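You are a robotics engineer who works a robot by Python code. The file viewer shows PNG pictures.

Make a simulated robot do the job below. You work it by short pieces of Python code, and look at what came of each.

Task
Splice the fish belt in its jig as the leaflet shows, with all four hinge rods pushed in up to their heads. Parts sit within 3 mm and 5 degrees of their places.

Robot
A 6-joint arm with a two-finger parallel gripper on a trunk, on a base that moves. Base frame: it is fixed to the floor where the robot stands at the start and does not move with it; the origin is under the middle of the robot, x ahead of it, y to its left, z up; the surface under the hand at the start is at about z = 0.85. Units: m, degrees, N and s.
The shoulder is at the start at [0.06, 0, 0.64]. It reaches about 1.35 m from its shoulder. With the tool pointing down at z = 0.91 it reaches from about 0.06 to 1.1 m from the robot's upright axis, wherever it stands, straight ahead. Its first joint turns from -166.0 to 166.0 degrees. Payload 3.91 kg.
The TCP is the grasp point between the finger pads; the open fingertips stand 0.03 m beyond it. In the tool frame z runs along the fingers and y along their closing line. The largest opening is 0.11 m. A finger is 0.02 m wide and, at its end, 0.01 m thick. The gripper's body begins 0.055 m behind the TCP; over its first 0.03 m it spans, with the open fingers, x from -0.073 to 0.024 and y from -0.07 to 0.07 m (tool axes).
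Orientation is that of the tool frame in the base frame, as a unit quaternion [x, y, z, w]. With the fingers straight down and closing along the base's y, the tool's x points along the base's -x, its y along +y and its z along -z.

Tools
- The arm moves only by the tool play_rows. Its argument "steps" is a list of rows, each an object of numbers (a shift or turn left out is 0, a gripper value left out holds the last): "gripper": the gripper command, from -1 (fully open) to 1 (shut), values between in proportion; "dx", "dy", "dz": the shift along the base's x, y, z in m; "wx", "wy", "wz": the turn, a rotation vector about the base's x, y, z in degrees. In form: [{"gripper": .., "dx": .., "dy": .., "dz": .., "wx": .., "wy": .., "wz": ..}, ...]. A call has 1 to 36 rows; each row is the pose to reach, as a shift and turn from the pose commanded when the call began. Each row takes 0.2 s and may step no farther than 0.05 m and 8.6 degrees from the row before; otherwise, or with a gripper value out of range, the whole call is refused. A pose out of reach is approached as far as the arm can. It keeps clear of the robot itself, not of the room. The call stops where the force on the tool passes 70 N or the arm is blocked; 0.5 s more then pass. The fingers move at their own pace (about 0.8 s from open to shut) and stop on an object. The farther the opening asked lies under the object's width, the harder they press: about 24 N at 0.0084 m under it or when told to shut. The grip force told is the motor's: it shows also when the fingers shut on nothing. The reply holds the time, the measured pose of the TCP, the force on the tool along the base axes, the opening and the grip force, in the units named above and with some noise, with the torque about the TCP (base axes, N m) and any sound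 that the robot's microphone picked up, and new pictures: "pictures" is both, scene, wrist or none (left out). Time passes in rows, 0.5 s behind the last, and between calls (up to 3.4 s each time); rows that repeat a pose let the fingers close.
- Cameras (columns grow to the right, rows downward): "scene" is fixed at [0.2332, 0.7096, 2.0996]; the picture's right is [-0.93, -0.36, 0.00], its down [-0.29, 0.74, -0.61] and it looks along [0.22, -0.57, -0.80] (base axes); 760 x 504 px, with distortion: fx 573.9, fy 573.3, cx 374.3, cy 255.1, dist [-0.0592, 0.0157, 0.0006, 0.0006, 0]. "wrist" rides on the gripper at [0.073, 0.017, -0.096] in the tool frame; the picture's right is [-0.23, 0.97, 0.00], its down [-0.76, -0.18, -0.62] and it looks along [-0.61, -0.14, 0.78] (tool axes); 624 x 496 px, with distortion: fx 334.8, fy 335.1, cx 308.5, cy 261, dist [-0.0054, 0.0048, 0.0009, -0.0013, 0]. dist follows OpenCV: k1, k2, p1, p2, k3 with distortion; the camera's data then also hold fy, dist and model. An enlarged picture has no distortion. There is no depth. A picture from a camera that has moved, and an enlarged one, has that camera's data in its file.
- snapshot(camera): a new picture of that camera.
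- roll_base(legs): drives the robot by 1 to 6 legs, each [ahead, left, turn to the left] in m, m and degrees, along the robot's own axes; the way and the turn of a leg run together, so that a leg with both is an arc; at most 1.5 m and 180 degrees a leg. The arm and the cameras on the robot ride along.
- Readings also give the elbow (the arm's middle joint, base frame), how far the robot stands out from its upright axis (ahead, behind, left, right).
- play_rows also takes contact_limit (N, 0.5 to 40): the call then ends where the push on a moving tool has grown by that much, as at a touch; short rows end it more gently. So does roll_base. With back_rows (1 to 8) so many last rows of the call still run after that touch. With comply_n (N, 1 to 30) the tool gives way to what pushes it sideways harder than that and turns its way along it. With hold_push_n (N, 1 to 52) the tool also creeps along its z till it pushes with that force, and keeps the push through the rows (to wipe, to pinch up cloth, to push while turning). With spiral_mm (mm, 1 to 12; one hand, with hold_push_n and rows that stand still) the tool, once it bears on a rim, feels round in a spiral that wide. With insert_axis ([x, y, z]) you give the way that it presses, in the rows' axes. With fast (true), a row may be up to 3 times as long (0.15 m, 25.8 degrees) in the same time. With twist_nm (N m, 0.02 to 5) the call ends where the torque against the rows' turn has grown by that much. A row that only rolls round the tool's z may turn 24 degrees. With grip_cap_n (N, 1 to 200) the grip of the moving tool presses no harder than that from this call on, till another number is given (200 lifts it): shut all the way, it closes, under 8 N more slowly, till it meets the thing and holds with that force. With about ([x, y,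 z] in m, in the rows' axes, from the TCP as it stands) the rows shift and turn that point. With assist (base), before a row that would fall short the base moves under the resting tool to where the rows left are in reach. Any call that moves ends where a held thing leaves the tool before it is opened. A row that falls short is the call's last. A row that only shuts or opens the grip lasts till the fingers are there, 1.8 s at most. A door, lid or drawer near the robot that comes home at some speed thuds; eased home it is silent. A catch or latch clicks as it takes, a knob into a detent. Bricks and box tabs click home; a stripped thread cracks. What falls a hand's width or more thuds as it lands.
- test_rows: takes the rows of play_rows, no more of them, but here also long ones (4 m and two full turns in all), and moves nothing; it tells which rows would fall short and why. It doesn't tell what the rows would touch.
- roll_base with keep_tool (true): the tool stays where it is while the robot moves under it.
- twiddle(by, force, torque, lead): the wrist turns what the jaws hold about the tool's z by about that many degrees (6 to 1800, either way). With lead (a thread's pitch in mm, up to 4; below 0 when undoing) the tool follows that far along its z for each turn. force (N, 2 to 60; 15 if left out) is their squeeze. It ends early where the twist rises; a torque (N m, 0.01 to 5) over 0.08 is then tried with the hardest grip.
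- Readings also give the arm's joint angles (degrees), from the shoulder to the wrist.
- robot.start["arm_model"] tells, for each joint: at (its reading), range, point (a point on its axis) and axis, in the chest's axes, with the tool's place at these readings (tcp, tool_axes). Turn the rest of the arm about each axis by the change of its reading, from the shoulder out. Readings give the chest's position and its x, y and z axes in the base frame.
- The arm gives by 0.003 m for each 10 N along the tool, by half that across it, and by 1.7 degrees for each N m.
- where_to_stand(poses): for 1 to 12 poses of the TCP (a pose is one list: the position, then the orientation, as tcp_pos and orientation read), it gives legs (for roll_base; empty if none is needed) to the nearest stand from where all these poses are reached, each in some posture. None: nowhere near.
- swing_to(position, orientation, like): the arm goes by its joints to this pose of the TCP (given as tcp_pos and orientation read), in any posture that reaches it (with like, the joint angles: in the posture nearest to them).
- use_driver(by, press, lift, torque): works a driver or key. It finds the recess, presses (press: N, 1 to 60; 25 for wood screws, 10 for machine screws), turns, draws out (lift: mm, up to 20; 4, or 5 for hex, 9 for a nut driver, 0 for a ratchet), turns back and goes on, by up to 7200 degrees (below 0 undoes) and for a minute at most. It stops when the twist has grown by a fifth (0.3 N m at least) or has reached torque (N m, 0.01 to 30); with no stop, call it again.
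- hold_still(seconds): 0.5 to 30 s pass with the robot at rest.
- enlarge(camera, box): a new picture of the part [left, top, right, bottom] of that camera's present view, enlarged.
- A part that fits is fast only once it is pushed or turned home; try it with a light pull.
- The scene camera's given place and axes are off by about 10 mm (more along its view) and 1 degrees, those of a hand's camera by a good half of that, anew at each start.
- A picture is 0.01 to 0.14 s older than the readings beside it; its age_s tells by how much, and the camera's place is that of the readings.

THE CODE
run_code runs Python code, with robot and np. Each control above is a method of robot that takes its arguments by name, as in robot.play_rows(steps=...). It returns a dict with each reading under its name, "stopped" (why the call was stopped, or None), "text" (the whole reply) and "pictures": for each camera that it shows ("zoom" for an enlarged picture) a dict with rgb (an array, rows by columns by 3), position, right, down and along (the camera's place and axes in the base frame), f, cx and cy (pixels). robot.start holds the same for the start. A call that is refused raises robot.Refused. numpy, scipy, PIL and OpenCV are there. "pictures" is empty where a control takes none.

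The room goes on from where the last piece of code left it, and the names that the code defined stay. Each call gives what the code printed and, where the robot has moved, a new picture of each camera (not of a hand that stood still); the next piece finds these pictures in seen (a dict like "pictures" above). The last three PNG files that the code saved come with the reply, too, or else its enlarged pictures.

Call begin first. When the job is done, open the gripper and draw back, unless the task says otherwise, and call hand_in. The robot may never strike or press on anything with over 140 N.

Request:
begin()

```text
The code runs in /workdir/runs/start0.
time: 0.0
tcp_pos: [0.6895, 0.0035, 1.1349]
orientation: [0.0, 1.0, -0.001, -0.001]
contact_force: [-0.3, 0.4, 0.6]
wrist_torque: [-0.01, -0.01, -0.01]
finger_gap: 0.11
gripper_force: 0.1
joint angles: [-0.3, 4.0, 0.0, 78.8, 0.0, 97.0, 0.3]
elbow: [0.148, 0.0002, 1.227]
robot x, y, heading: [-0.0021, -0.0034, 0.1]
stands out: [0.809, 0.305, 0.305, 0.305]
chest position: [0.0624, 0.0012, 0.6388]
chest axes: [[1.0, 0.0, -0.0033], [0.0, 1.0, 0.0], [0.0033, 0.0, 1.0]]
at 0 s; pictures: scene, wrist
```

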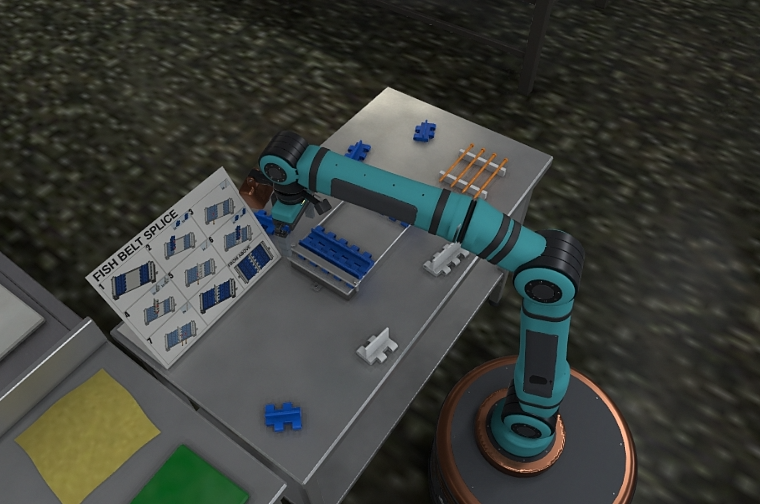

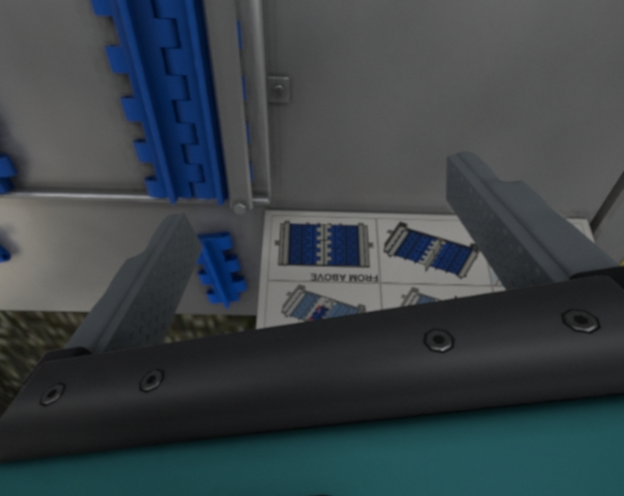

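```python
from PIL import Image
import cv2, json
print({k:v for k,v in robot.start.items() if k not in ('pictures',)})
def save(p,name):
    Image.fromarray(p['rgb']).save(name)
r=robot.enlarge(camera='scene',box=[80,160,290,370])
print(r['pictures'].keys(), r['pictures']['zoom']['rgb'].shape)
save(r['pictures']['zoom'],'a.png')
r=robot.enlarge(camera='scene',box=[230,80,560,320])
save(r['pictures']['zoom'],'b.png')
print({k:v for k,v in r['pictures']['zoom'].items() if k!='rgb'})
```

```text
{'stopped': None, 'text': 'time: 0.0\ntcp_pos: [0.6895, 0.0035, 1.1349]\norientation: [0.0, 1.0, -0.001, -0.001]\ncontact_force: [-0.3, 0.4, 0.6]\nwrist_torque: [-0.01, -0.01, -0.01]\nfinger_gap: 0.11\ngripper_force: 0.1\njoint angles: [-0.3, 4.0, 0.0, 78.8, 0.0, 97.0, 0.3]\nelbow: [0.148, 0.0002, 1.227]\nrobot x, y, heading: [-0.0021, -0.0034, 0.1]\nstands out: [0.809, 0.305, 0.305, 0.305]\nchest position: [0.0624, 0.0012, 0.6388]\nchest axes: [[1.0, 0.0, -0.0033], [0.0, 1.0, 0.0], [0.0033, 0.0, 1.0]]', 'time': 0.0, 'tcp_pos': [0.6895, 0.0035, 1.1349], 'orientation': [0.0, 1.0, -0.001, -0.001], 'contact_force': [-0.3, 0.4, 0.6], 'wrist_torque': [-0.01, -0.01, -0.01], 'finger_gap': 0.11, 'gripper_force': 0.1, 'joint angles': [-0.3, 4.0, 0.0, 78.8, 0.0, 97.0, 0.3], 'elbow': [0.148, 0.0002, 1.227], 'robot x, y, heading': [-0.0021, -0.0034, 0.1], 'stands out': [0.809, 0.305, 0.305, 0.305], 'chest position': [0.0624, 0.0012, 0.6388], 'chest axes': [[1.0, 0.0, -0.0033], [0.0, 1.0, 0.0], [0.0033, 0.0, 1.0]], 'arm_model': {'at': [-0.32, 4.02, 0.0, 78.82, 0.0, 97.01, 0.33], 'range': [[-164.0, 164.0], [-84.0, 118.0], [0.0, 0.0], [2.0, 147.0], [-164.0, 164.0], [-115.0, 115.0], [-172.0, 172.0]], 'point': [[-0.0016, 0.0, -0.1493], [-0.0021, 0.0, 0.0007], [0.0097, 0.0001, 0.1782], [0.0836, 0.0005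, 0.5891], [0.2514, 0.0014, 0.6573], [0.6204, 0.0035, 0.7049], [0.6208, 0.0035, 0.6349]], 'axis': [[0.0033, 0.0, -1.0], [-0.0056, 1.0, 0.0], [0.0, 0.0, 0.0], [-0.0056, 1.0, 0.0], [0.9918, 0.0056, 0.1278], [-0.0056, 1.0, -0.0001], [0.0058, -0.0001, -1.0]], 'slides': [False, False, False, False, False, False, False], 'tcp': [0.6216, 0.0035, 0.4999], 'tool_axes': [[-1.0, 0.0001, -0.0058], [0.0001, 1.0, -0.0001], [0.0058, -0.0001, -1.0]]}}
dict_keys(['zoom']) (505, 760, 3)
{'position': array([0.2332, 0.7096, 2.0996]), 'right': array([-0.9335, -0.3586,  0.    ]), 'down': array([-0.2853,  0.7426, -0.6059]), 'along': array([ 0.2173, -0.5656, -0.7955]), 'f': 1193.4, 'cx': 336.3, 'cy': 368.6, 'age_s': 0.137}
at 0 s; pictures: a.png, b.png
```

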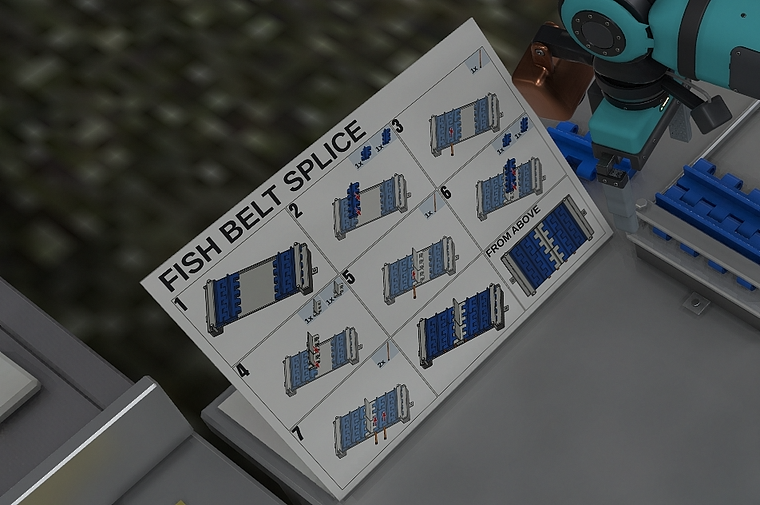

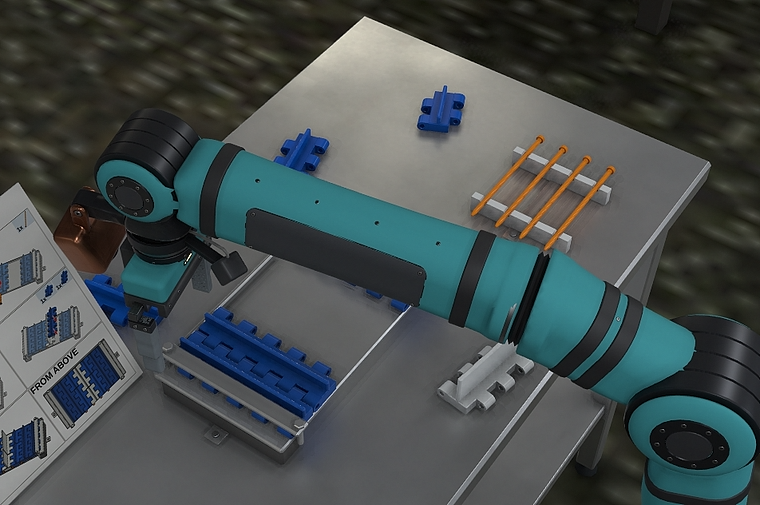

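```python
for n,b in zip('abc',[[100,250,180,310],[150,200,230,260],[190,180,270,240]]):
    r=robot.enlarge(camera='scene',box=b)
    save(r['pictures']['zoom'],n+'.png')
```

```text
at 0 s; pictures: a.png, b.png, c.png
```

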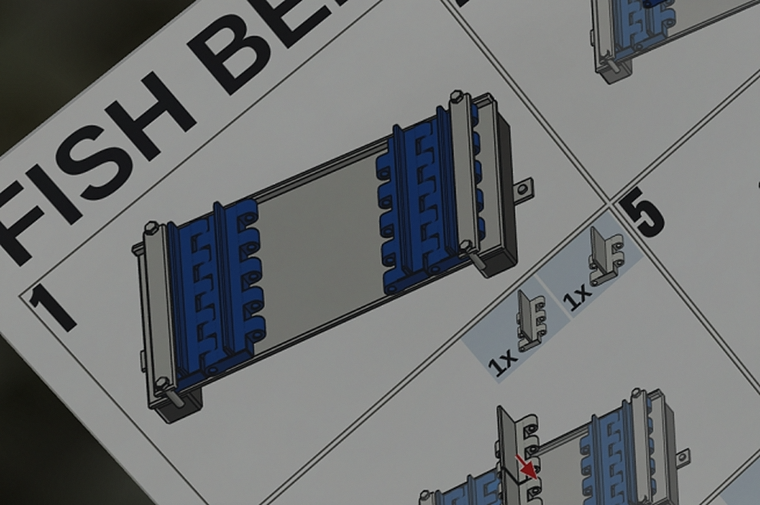

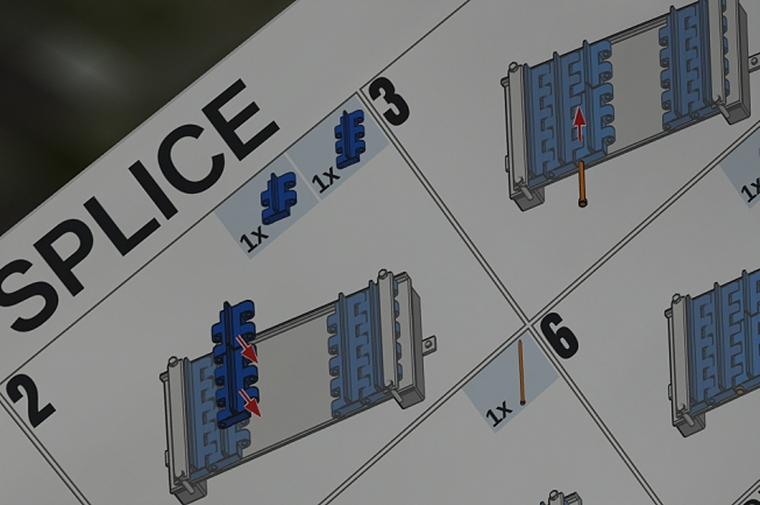

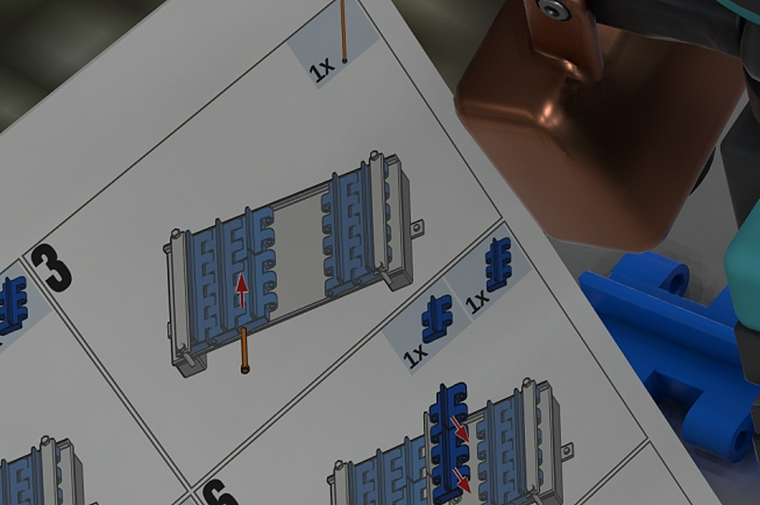

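```python
for n,b in zip('abc',[[130,270,220,360],[180,215,270,285],[195,235,285,315]]):
    r=robot.enlarge(camera='scene',box=b)
    save(r['pictures']['zoom'],n+'.png')
```

```text
at 0 s; pictures: a.png, b.png, c.png
```

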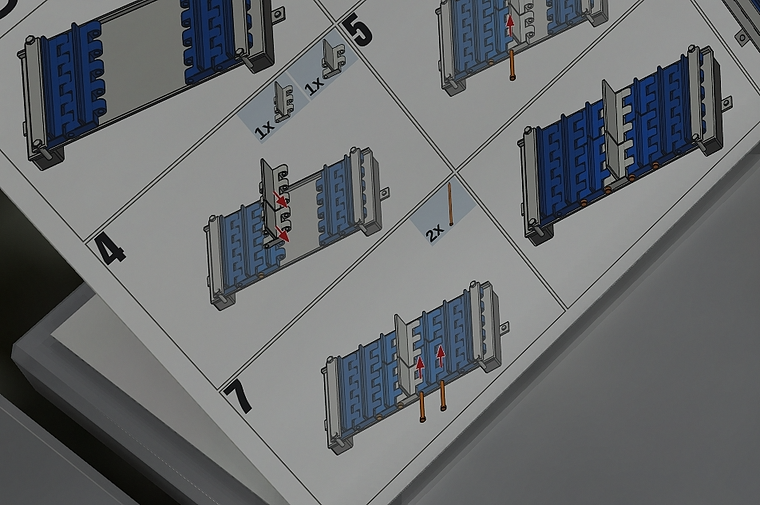

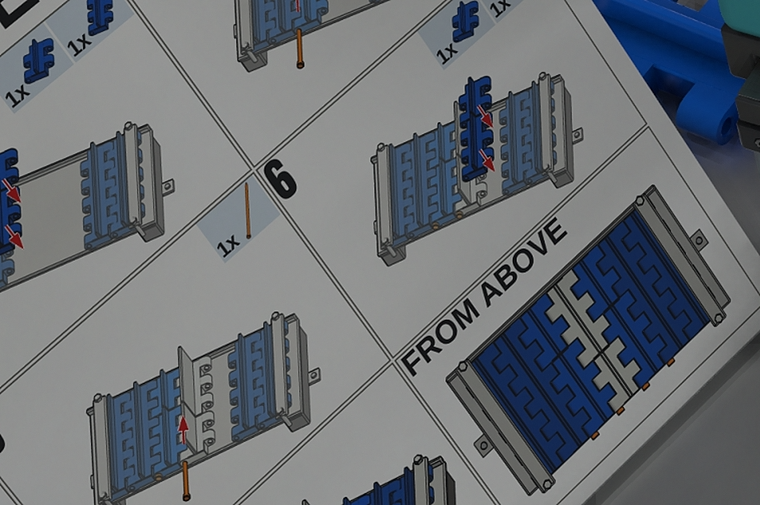

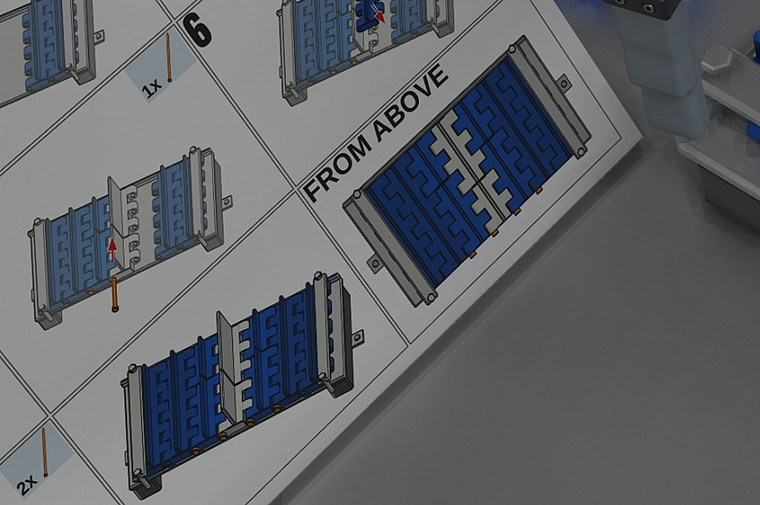

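```python
SK=np.array([[573.9,0,374.3],[0,573.3,255.1],[0,0,1]]);SD=np.array([-0.0592,0.0157,0.0006,0.0006,0])
cor=np.array([[86,277],[222,166],[281,258],[168,369]],float)
cn=cv2.undistortPoints(cor.reshape(-1,1,2),SK,SD).reshape(-1,2)
W,H=2400,1750
Hm=cv2.getPerspectiveTransform(np.float32([[0,0],[W,0],[W,H],[0,H]]),np.float32(cn))
out=np.zeros((H,W,3),np.uint8)
for x in range(80,290,60):
  for y in range(160,370,45):
    p=robot.enlarge(camera='scene',box=[x,y,x+76,y+51])['pictures']['zoom']
    K=np.array([[p['f'],0,p['cx']],[0,p['f'],p['cy']],[0,0,1]])
    M=K@Hm
    w=cv2.warpPerspective(p['rgb'],M,(W,H),flags=cv2.INTER_CUBIC|cv2.WARP_INVERSE_MAP)
    m=cv2.warpPerspective(np.pad(np.ones((p['rgb'].shape[0]-8,p['rgb'].shape[1]-8),np.uint8),4),M,(W,H),flags=cv2.INTER_NEAREST|cv2.WARP_INVERSE_MAP)
    out[m>0]=w[m>0]
out=np.clip(out.astype(float)*1.6,0,255).astype(np.uint8)
Image.fromarray(out).save('leaf.png')
Image.fromarray(out).resize((1400,1020)).save('a.png')
Image.fromarray(out[1150:1750,800:2400]).save('b.png')
```

```text
at 0 s; pictures: a.png, b.png
```

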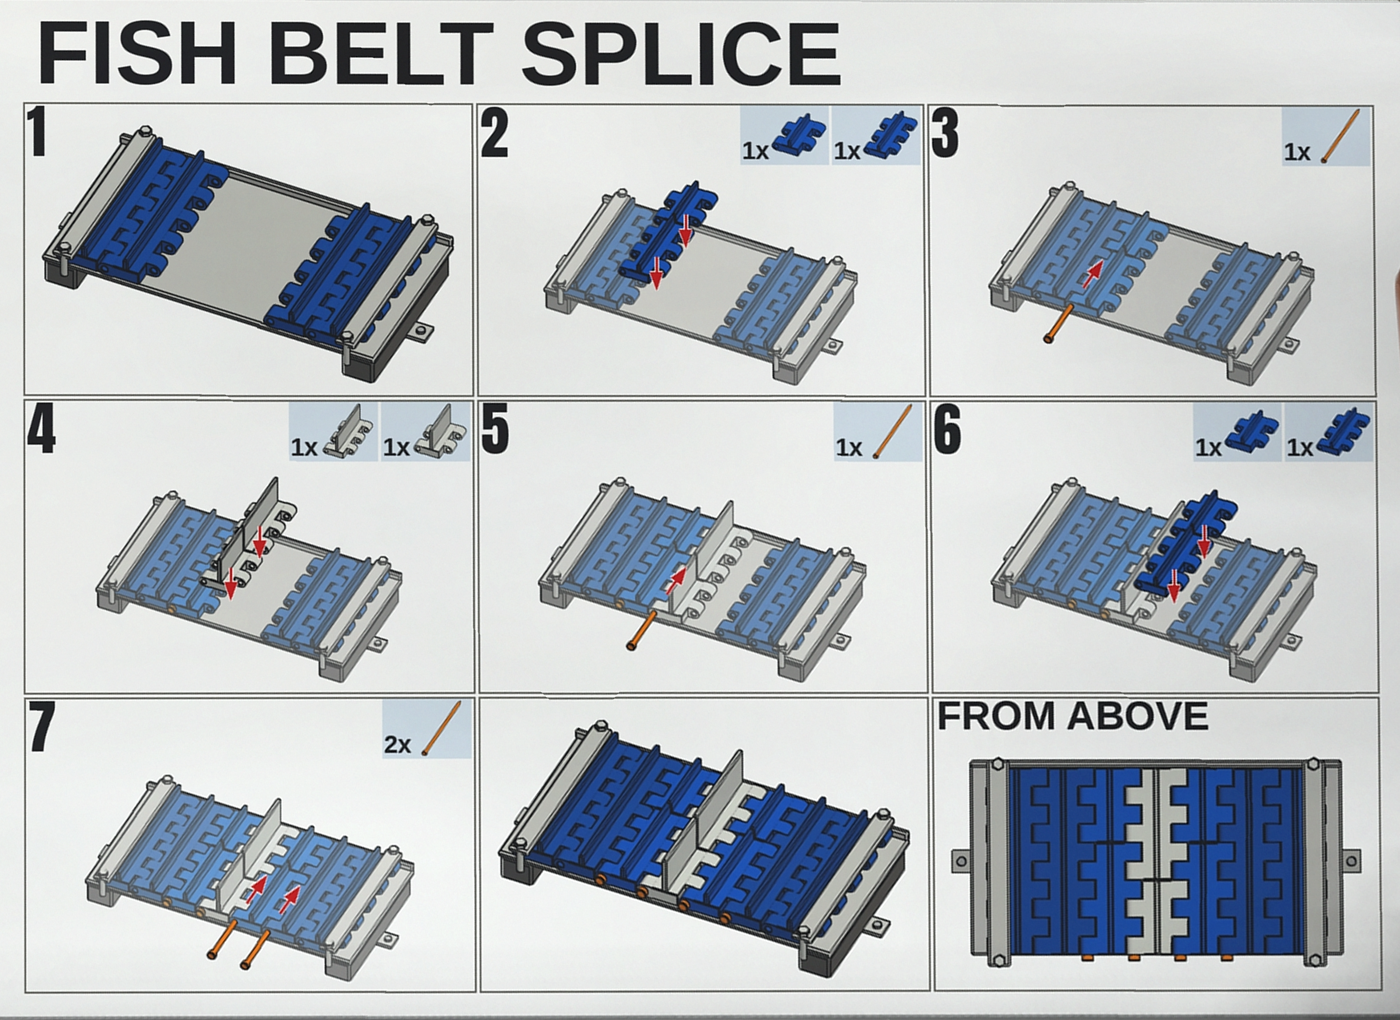

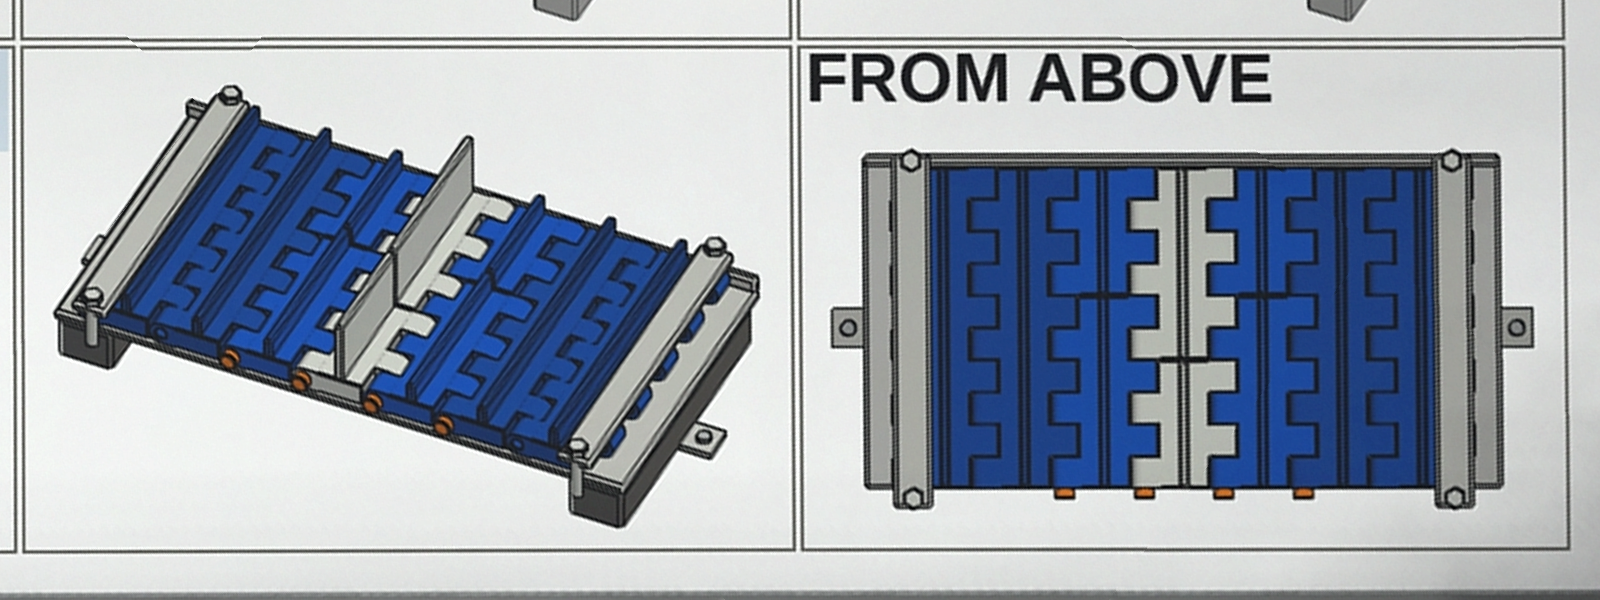

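```python
from scipy.spatial.transform import Rotation as Rot, Slerp
import time
np.set_printoptions(precision=4,suppress=True,linewidth=160)
WK=np.array([[334.8,0,308.5],[0,335.1,261],[0,0,1]]);WD=np.array([-0.0054,0.0048,0.0009,-0.0013,0])
def camKD(p):
    K=np.array([[p['f'],0,p['cx']],[0,p.get('fy',p['f']),p['cy']],[0,0,1]],float)
    D=np.array(p['dist'],float) if 'dist' in p else np.zeros(5)
    return K,D
def camR(p): return np.array([p['right'],p['down'],p['along']],float).T
def ray(p,uv):
    K,D=camKD(p)
    n=cv2.undistortPoints(np.array(uv,float).reshape(-1,1,2),K,D).reshape(-1,2)
    d=np.c_[n,np.ones(len(n))]@camR(p).T
    return np.array(p['position'],float),d
def hit(p,uv,z):
    o,d=ray(p,uv); return o+d*((z-o[2])/d[:,2:3])
def proj(p,X):
    K,D=camKD(p)
    Xc=(np.array(X,float).reshape(-1,3)-np.array(p['position']))@camR(p)
    return cv2.projectPoints(Xc,np.zeros(3),np.zeros(3),K,D)[0].reshape(-1,2)
def ortho(p,x0,x1,y0,y1,z,res):
    # picture: up=+x, right=-y
    xs=np.arange(x1,x0,-res);ys=np.arange(y1,y0,-res)
    X,Y=np.meshgrid(xs,ys,indexing='ij')
    P=np.stack([X,Y,np.full_like(X,z)],-1).reshape(-1,3)
    K,D=camKD(p)
    Xc=(P-np.array(p['position']))@camR(p)
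    x=Xc[:,0]/Xc[:,2];y=Xc[:,1]/Xc[:,2];r2=x*x+y*y
    k=1+D[0]*r2+D[1]*r2*r2
    u=K[0,0]*(x*k+2*D[2]*x*y+D[3]*(r2+2*x*x))+K[0,2];v=K[1,1]*(y*k+D[2]*(r2+2*y*y)+2*D[3]*x*y)+K[1,2]
    u[Xc[:,2]<0.01]=-10
    return cv2.remap(p['rgb'],u.reshape(X.shape).astype(np.float32),v.reshape(X.shape).astype(np.float32),cv2.INTER_CUBIC)
s=robot.start['pictures']['scene']
print({k:v for k,v in s.items() if k!='rgb'})
print({k:v for k,v in robot.start['pictures']['wrist'].items() if k!='rgb'})
for n,uv in dict(jig1=(289,250),jig2=(353,292),b1=(358,151),b2=(425,131),b3=(283,417),b4=(268,222),w1=(377,347),w2=(445,260),rods=(475,172),t1=(388,88),t2=(553,157),t3=(305,484),l1=(168,369),l2=(281,258)).items():
    print(n,hit(s,[uv],0.86))
```

```text
{'position': array([0.2332, 0.7096, 2.0996]), 'right': array([-0.9335, -0.3586,  0.    ]), 'down': array([-0.2853,  0.7426, -0.6059]), 'along': array([ 0.2173, -0.5656, -0.7955]), 'f': 573.9, 'cx': 374.3, 'cy': 255.1, 'fy': 573.3, 'dist': array([-0.0592,  0.0157,  0.0006,  0.0006,  0.    ]), 'model': 'radial', 'age_s': 0.137}
{'position': array([0.6171, 0.0197, 1.2304]), 'right': array([0.2268, 0.9739, 0.0012]), 'down': array([ 0.7618, -0.1781,  0.6228]), 'along': array([ 0.6069, -0.1403, -0.7823]), 'f': 334.8, 'cx': 308.5, 'cy': 261.0, 'fy': 335.1, 'dist': array([-0.0054,  0.0048,  0.0009, -0.0013,  0.    ]), 'model': 'radial', 'age_s': 0.116}
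jig1 [[ 0.7962 -0.1044  0.86  ]]
jig2 [[ 0.5802 -0.0398  0.86  ]]
b1 [[ 0.7684 -0.5396  0.86  ]]
b2 [[ 0.6002 -0.707   0.86  ]]
b3 [[0.5992 0.3288 0.86  ]]
b4 [[ 0.897 -0.174  0.86 ]]
w1 [[0.4653 0.0874 0.86  ]]
w2 [[ 0.3877 -0.2247  0.86  ]]
rods [[ 0.3988 -0.5813  0.86  ]]
t1 [[ 0.792  -0.8789  0.86  ]]
t2 [[ 0.1862 -0.7364  0.86  ]]
t3 [[0.491  0.4443 0.86  ]]
l1 [[0.9079 0.3224 0.86  ]]
l2 [[ 0.8043 -0.0719  0.86  ]]
at 0 s; pictures: none, as the robot has not moved
```

```python
class S: pass
st=S()
st.r=robot.start
RD=Rot.from_quat([0,1,0,0])
def Rz(a): return Rot.from_euler('z',a,degrees=True)
def Ry(a): return Rot.from_euler('y',a,degrees=True)
def Rx(a): return Rot.from_euler('x',a,degrees=True)
def down(yaw=0): return Rz(yaw)*RD
st.p=np.array(st.r['tcp_pos']);st.R=Rot.from_quat(st.r['orientation']);st.g=-1
def meas(r=None):
    r=r or st.r
    return np.array(r['tcp_pos']),Rot.from_quat(r['orientation'])
def rep(r=None,tag=''):
    r=r or st.r
    p,R=meas(r)
    print(tag,'t',r['time'],'p',p,'rv',(R*RD.inv()).as_rotvec(degrees=True).round(2),'F',r['contact_force'],'T',r['wrist_torque'],'gap',r['finger_gap'],'gf',r['gripper_force'],'stop',r['stopped'],[l for l in r['text'].split('\n') if any(k in l for k in('sound','heard','mean','short'))])
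def mkrows(p0,R0,p,R,step,astep,minrows=1):
    d=p-p0;w=(R*R0.inv()).as_rotvec(degrees=True)
    n=max(minrows,int(np.ceil(max(np.linalg.norm(d)/step,np.linalg.norm(w)/astep))))
    return [(p0+d*(i/n),Rot.from_rotvec(w*(i/n),degrees=True)*R0) for i in range(1,n+1)]
def play(poses,g=None,quiet=False,**kw):
    for i in range(0,len(poses),36):
        ch=poses[i:i+36];rows=[]
        for q in ch:
            d=q[0]-st.p;w=(q[1]*st.R.inv()).as_rotvec(degrees=True)
            row=dict(dx=float(d[0]),dy=float(d[1]),dz=float(d[2]),wx=float(w[0]),wy=float(w[1]),wz=float(w[2]))
            if g is not None: row['gripper']=float(g)
            rows.append(row)
        r=robot.play_rows(steps=rows,**kw);st.r=r
        if g is not None: st.g=g
        if r['stopped'] or 'hold_push_n' in kw or 'comply_n' in kw:
            st.p,st.R=meas(r);break
        st.p,st.R=ch[-1][0].copy(),ch[-1][1]
    if not quiet or r['stopped']: rep(r)
    return r
def go(p=None,R=None,g=None,step=0.035,astep=7,hold=0,**kw):
    p=st.p.copy() if p is None else np.array(p,float);R=st.R if R is None else R
    return play(mkrows(st.p,st.R,p,R,step,astep)+[(p,R)]*hold,g=g,**kw)
def rel(d,**kw): return go(st.p+np.array(d,float),**kw)
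def G(gap): return float(np.clip(1-2*gap/0.11,-1,1))
def grip(gap,**kw): return play([(st.p,st.R)],g=G(gap),**kw)
go([0.55,-0.17,1.16],down(0),hold=2)
print(st.r['text'])
```

```text
t 2.8 p [ 0.5462 -0.1691  1.1586] rv [-0.11  0.11  0.  ] F [0.0, 0.6, -0.6] T [-0.04, 0.0, -0.03] gap 0.11 gf 0.1 stop None ['mean force: [-0.4, -0.28, 0.14]']
time: 2.8
tcp_pos: [0.5462, -0.1691, 1.1586]
orientation: [0.0, 1.0, -0.001, -0.001]
contact_force: [0.0, 0.6, -0.6]
mean force: [-0.4, -0.28, 0.14]
wrist_torque: [-0.04, 0.0, -0.03]
finger_gap: 0.11
gripper_force: 0.1
joint angles: [19.1, -6.4, 0.0, 87.4, 0.0, 99.0, -19.1]
elbow: [0.0405, 0.0075, 1.2353]
joints allow a turn about the tool's z of: [190.0, -150.0]
robot x, y, heading: [-0.0021, -0.0034, 0.1]
stands out: [0.667, 0.305, 0.305, 0.305]
chest position: [0.0611, -0.0004, 0.6389]
chest axes: [[1.0, 0.0, -0.0023], [0.0, 1.0, 0.0005], [0.0023, -0.0005, 1.0]]
at 3 s; pictures: scene, wrist
```

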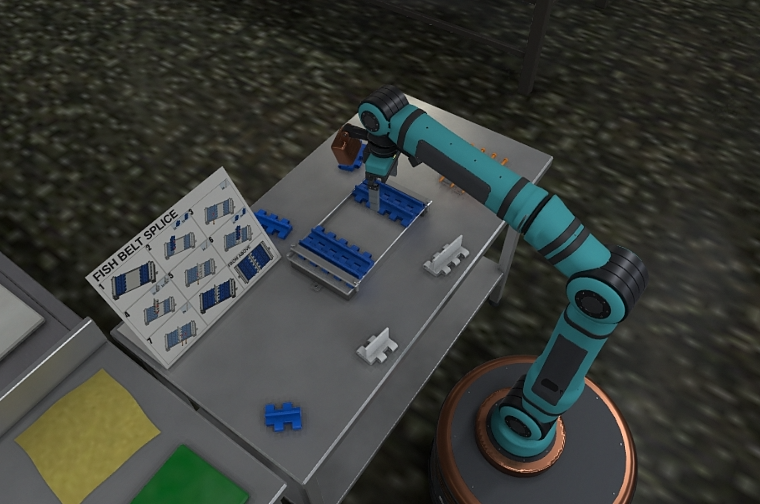

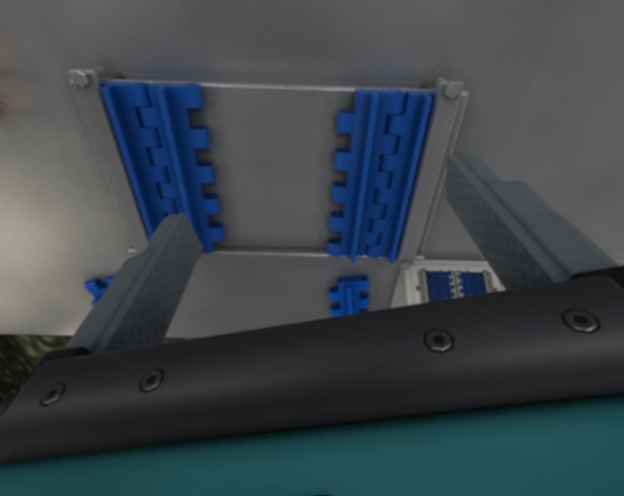

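```python
for i in range(4):
    r=robot.hold_still(seconds=0.5); st.r=r; rep(r); print(r['chest position'],r['joint angles'])
def zoom(cam,box,name=None):
    p=robot.enlarge(camera=cam,box=[int(b) for b in box])['pictures']['zoom']
    if name: save(p,name)
    return p
z=zoom('wrist',[60,50,260,270],'a.png');print(z['rgb'].shape,{k:v for k,v in z.items() if k!='rgb'})
z=zoom('wrist',[290,60,490,280],'b.png')
z=zoom('scene',[280,170,440,300],'c.png')
```

```text
t 3.3 p [ 0.5463 -0.1691  1.1585] rv [-0.11  0.11  0.  ] F [-0.6, -0.3, -0.2] T [0.03, 0.02, 0.02] gap 0.11 gf 0.0 stop None ['mean force: [0.12, 0.09, -0.06]']
[0.0612, -0.0004, 0.6389] [19.1, -6.4, 0.0, 87.4, 0.0, 99.1, -19.1]
 t 3.8 p [ 0.5464 -0.1691  1.1585] rv [-0.11  0.11  0.  ] F [0.1, -0.2, 0.4] T [0.04, 0.0, -0.02] gap 0.11 gf 0.1 stop None ['mean force: [-0.22, -0.1, 0.44]']
[0.0612, -0.0004, 0.6389] [19.1, -6.4, 0.0, 87.4, 0.0, 99.0, -19.1]
 t 4.3 p [ 0.5464 -0.1691  1.1585] rv [-0.11  0.11  0.  ] F [1.1, -0.2, -0.2] T [0.03, -0.01, -0.02] gap 0.11 gf 0.0 stop None ['mean force: [-0.14, -0.39, 0.09]']
[0.0612, -0.0004, 0.6389] [19.1, -6.4, 0.0, 87.4, 0.0, 99.0, -19.1]
 t 4.8 p [ 0.5464 -0.1691  1.1585] rv [-0.11  0.11  0.  ] F [0.3, 0.8, -0.2] T [-0.04, -0.01, 0.03] gap 0.11 gf 0.1 stop None ['mean force: [0.29, 0.64, 0.1]']
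[0.0612, -0.0004, 0.6389] [19.1, -6.4, 0.0, 87.4, 0.0, 99.0, -19.1]
(497, 624, 3) {'position': array([ 0.4744, -0.152 ,  1.2549]), 'right': array([0.2256, 0.9742, 0.001 ]), 'down': array([ 0.7633, -0.1775,  0.6212]), 'along': array([ 0.6053, -0.1393, -0.7837]), 'f': 754.4, 'cx': 646.1, 'cy': 476.3, 'age_s': 0.111}
at 5 s; pictures: scene, wrist, a.png, b.png, c.png
```

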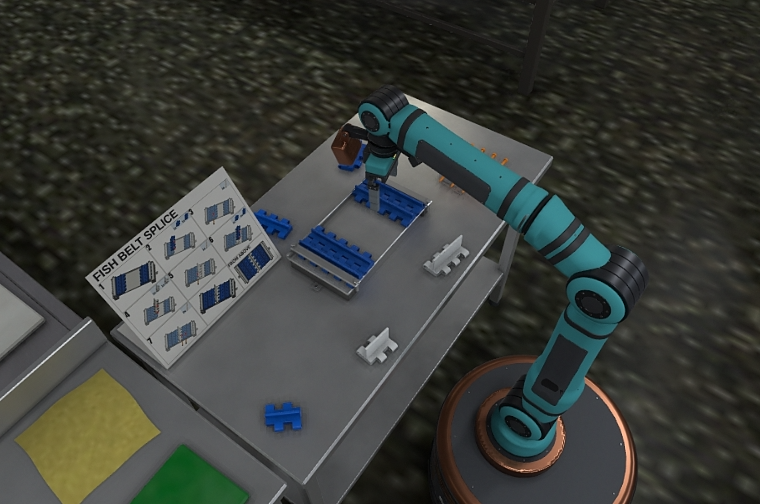

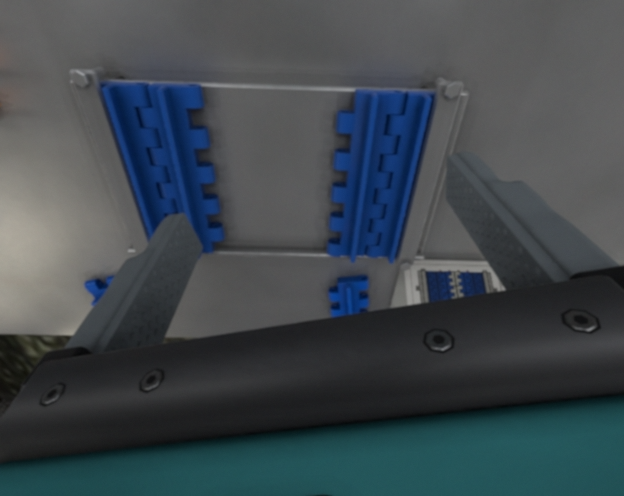

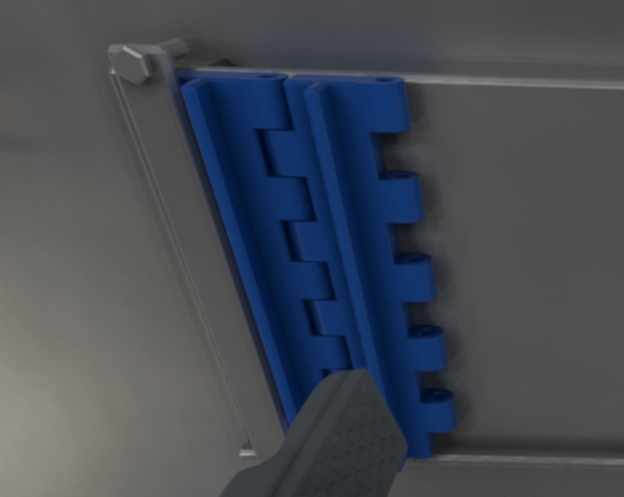

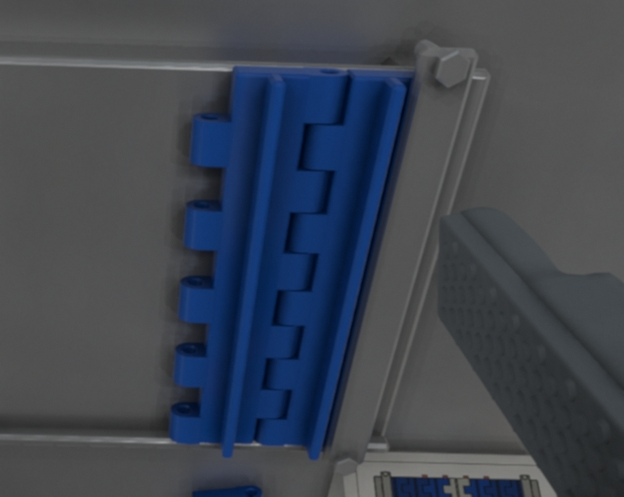

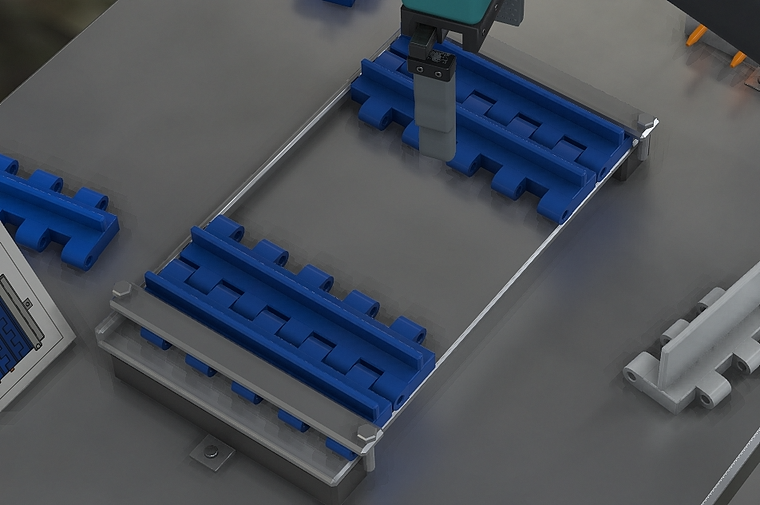

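```python
def hires(s=3,box=(0,0,624,330),cam='wrist'):
    w,h=(624,496) if cam=='wrist' else (760,504)
    f0,cx0,cy0=(334.8,308.5,261.) if cam=='wrist' else (573.9,374.3,255.1)
    tw,th=w/s,h/s
    l,t,r_,b=box
    nx=max(1,int(np.ceil((r_-l-6)/(tw-6)-0.03)));ny=max(1,int(np.ceil((b-t-6)/(th-6)-0.03)))
    W,H=int((r_-l)*s),int((b-t)*s)
    K=np.array([[f0*s,0,(cx0-l)*s],[0,f0*s,(cy0-t)*s],[0,0,1]])
    acc=np.zeros((H,W,3));wt=np.zeros((H,W))
    for x in (np.linspace(l,r_-tw,nx) if nx>1 else [np.clip((l+r_-tw)/2,0,w-tw)]):
        for y in (np.linspace(t,b-th,ny) if ny>1 else [np.clip((t+b-th)/2,0,h-th)]):
            p=zoom(cam,[round(x),round(y),round(x+tw),round(y+th)])
            M=np.array([[p['f'],0,p['cx']],[0,p['f'],p['cy']],[0,0,1]])@np.linalg.inv(K)
            im=cv2.warpPerspective(p['rgb'],M,(W,H),flags=cv2.INTER_CUBIC|cv2.WARP_INVERSE_MAP,borderMode=cv2.BORDER_REPLICATE)
            m=cv2.warpPerspective(np.ones(p['rgb'].shape[:2],np.float32),M,(W,H),flags=cv2.INTER_LINEAR|cv2.WARP_INVERSE_MAP)**4+1e-9
            acc+=im*m[...,None];wt+=m
    q=dict(rgb=(acc/wt[...,None]).astype(np.uint8),position=np.array(p['position']),right=p['right'],down=p['down'],along=p['along'],f=K[0,0],cx=K[0,2],cy=K[1,2])
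    q['tcp']=meas()
    return q
def fine(p=None,R=None,tol=0.0003,n=3,**kw):
    # go so that the MEASURED pose equals p,R
    p=np.array(p,float);R=st.Rt if R is None else R;st.Rt=R
    pm,Rm=meas()
    kw.setdefault('quiet',True)
    for i in range(n):
        pm,Rm=meas();e=p-pm;eR=R*Rm.inv()
        if i>0 and np.linalg.norm(e)<tol and eR.magnitude()<np.radians(0.2): break
        r=go(st.p+e,eR*st.R,hold=2,**kw)
        if r['stopped']: break
    rep()
    return st.r
st.Rt=down(0)
t=time.time()
fine([0.62,-0.2,1.10],down(0))
print(time.time()-t)
q=hires();print(time.time()-t)
save(q,'a.png')
views=[q]
Image.fromarray(ortho(q,0.48,0.85,-0.45,0.05,0.89,0.0004)).save('b.png')
```

```text
 t 7.5 p [ 0.6198 -0.1983  1.1003] rv [0.11 0.23 0.  ] F [0.5, 0.4, 0.4] T [-0.01, -0.01, 0.02] gap 0.11 gf 0.0 stop None ['mean force: [-0.23, -0.01, -0.04]']
1.5521512031555176
17.17998170852661
at 8 s; pictures: scene, wrist, a.png, b.png
```

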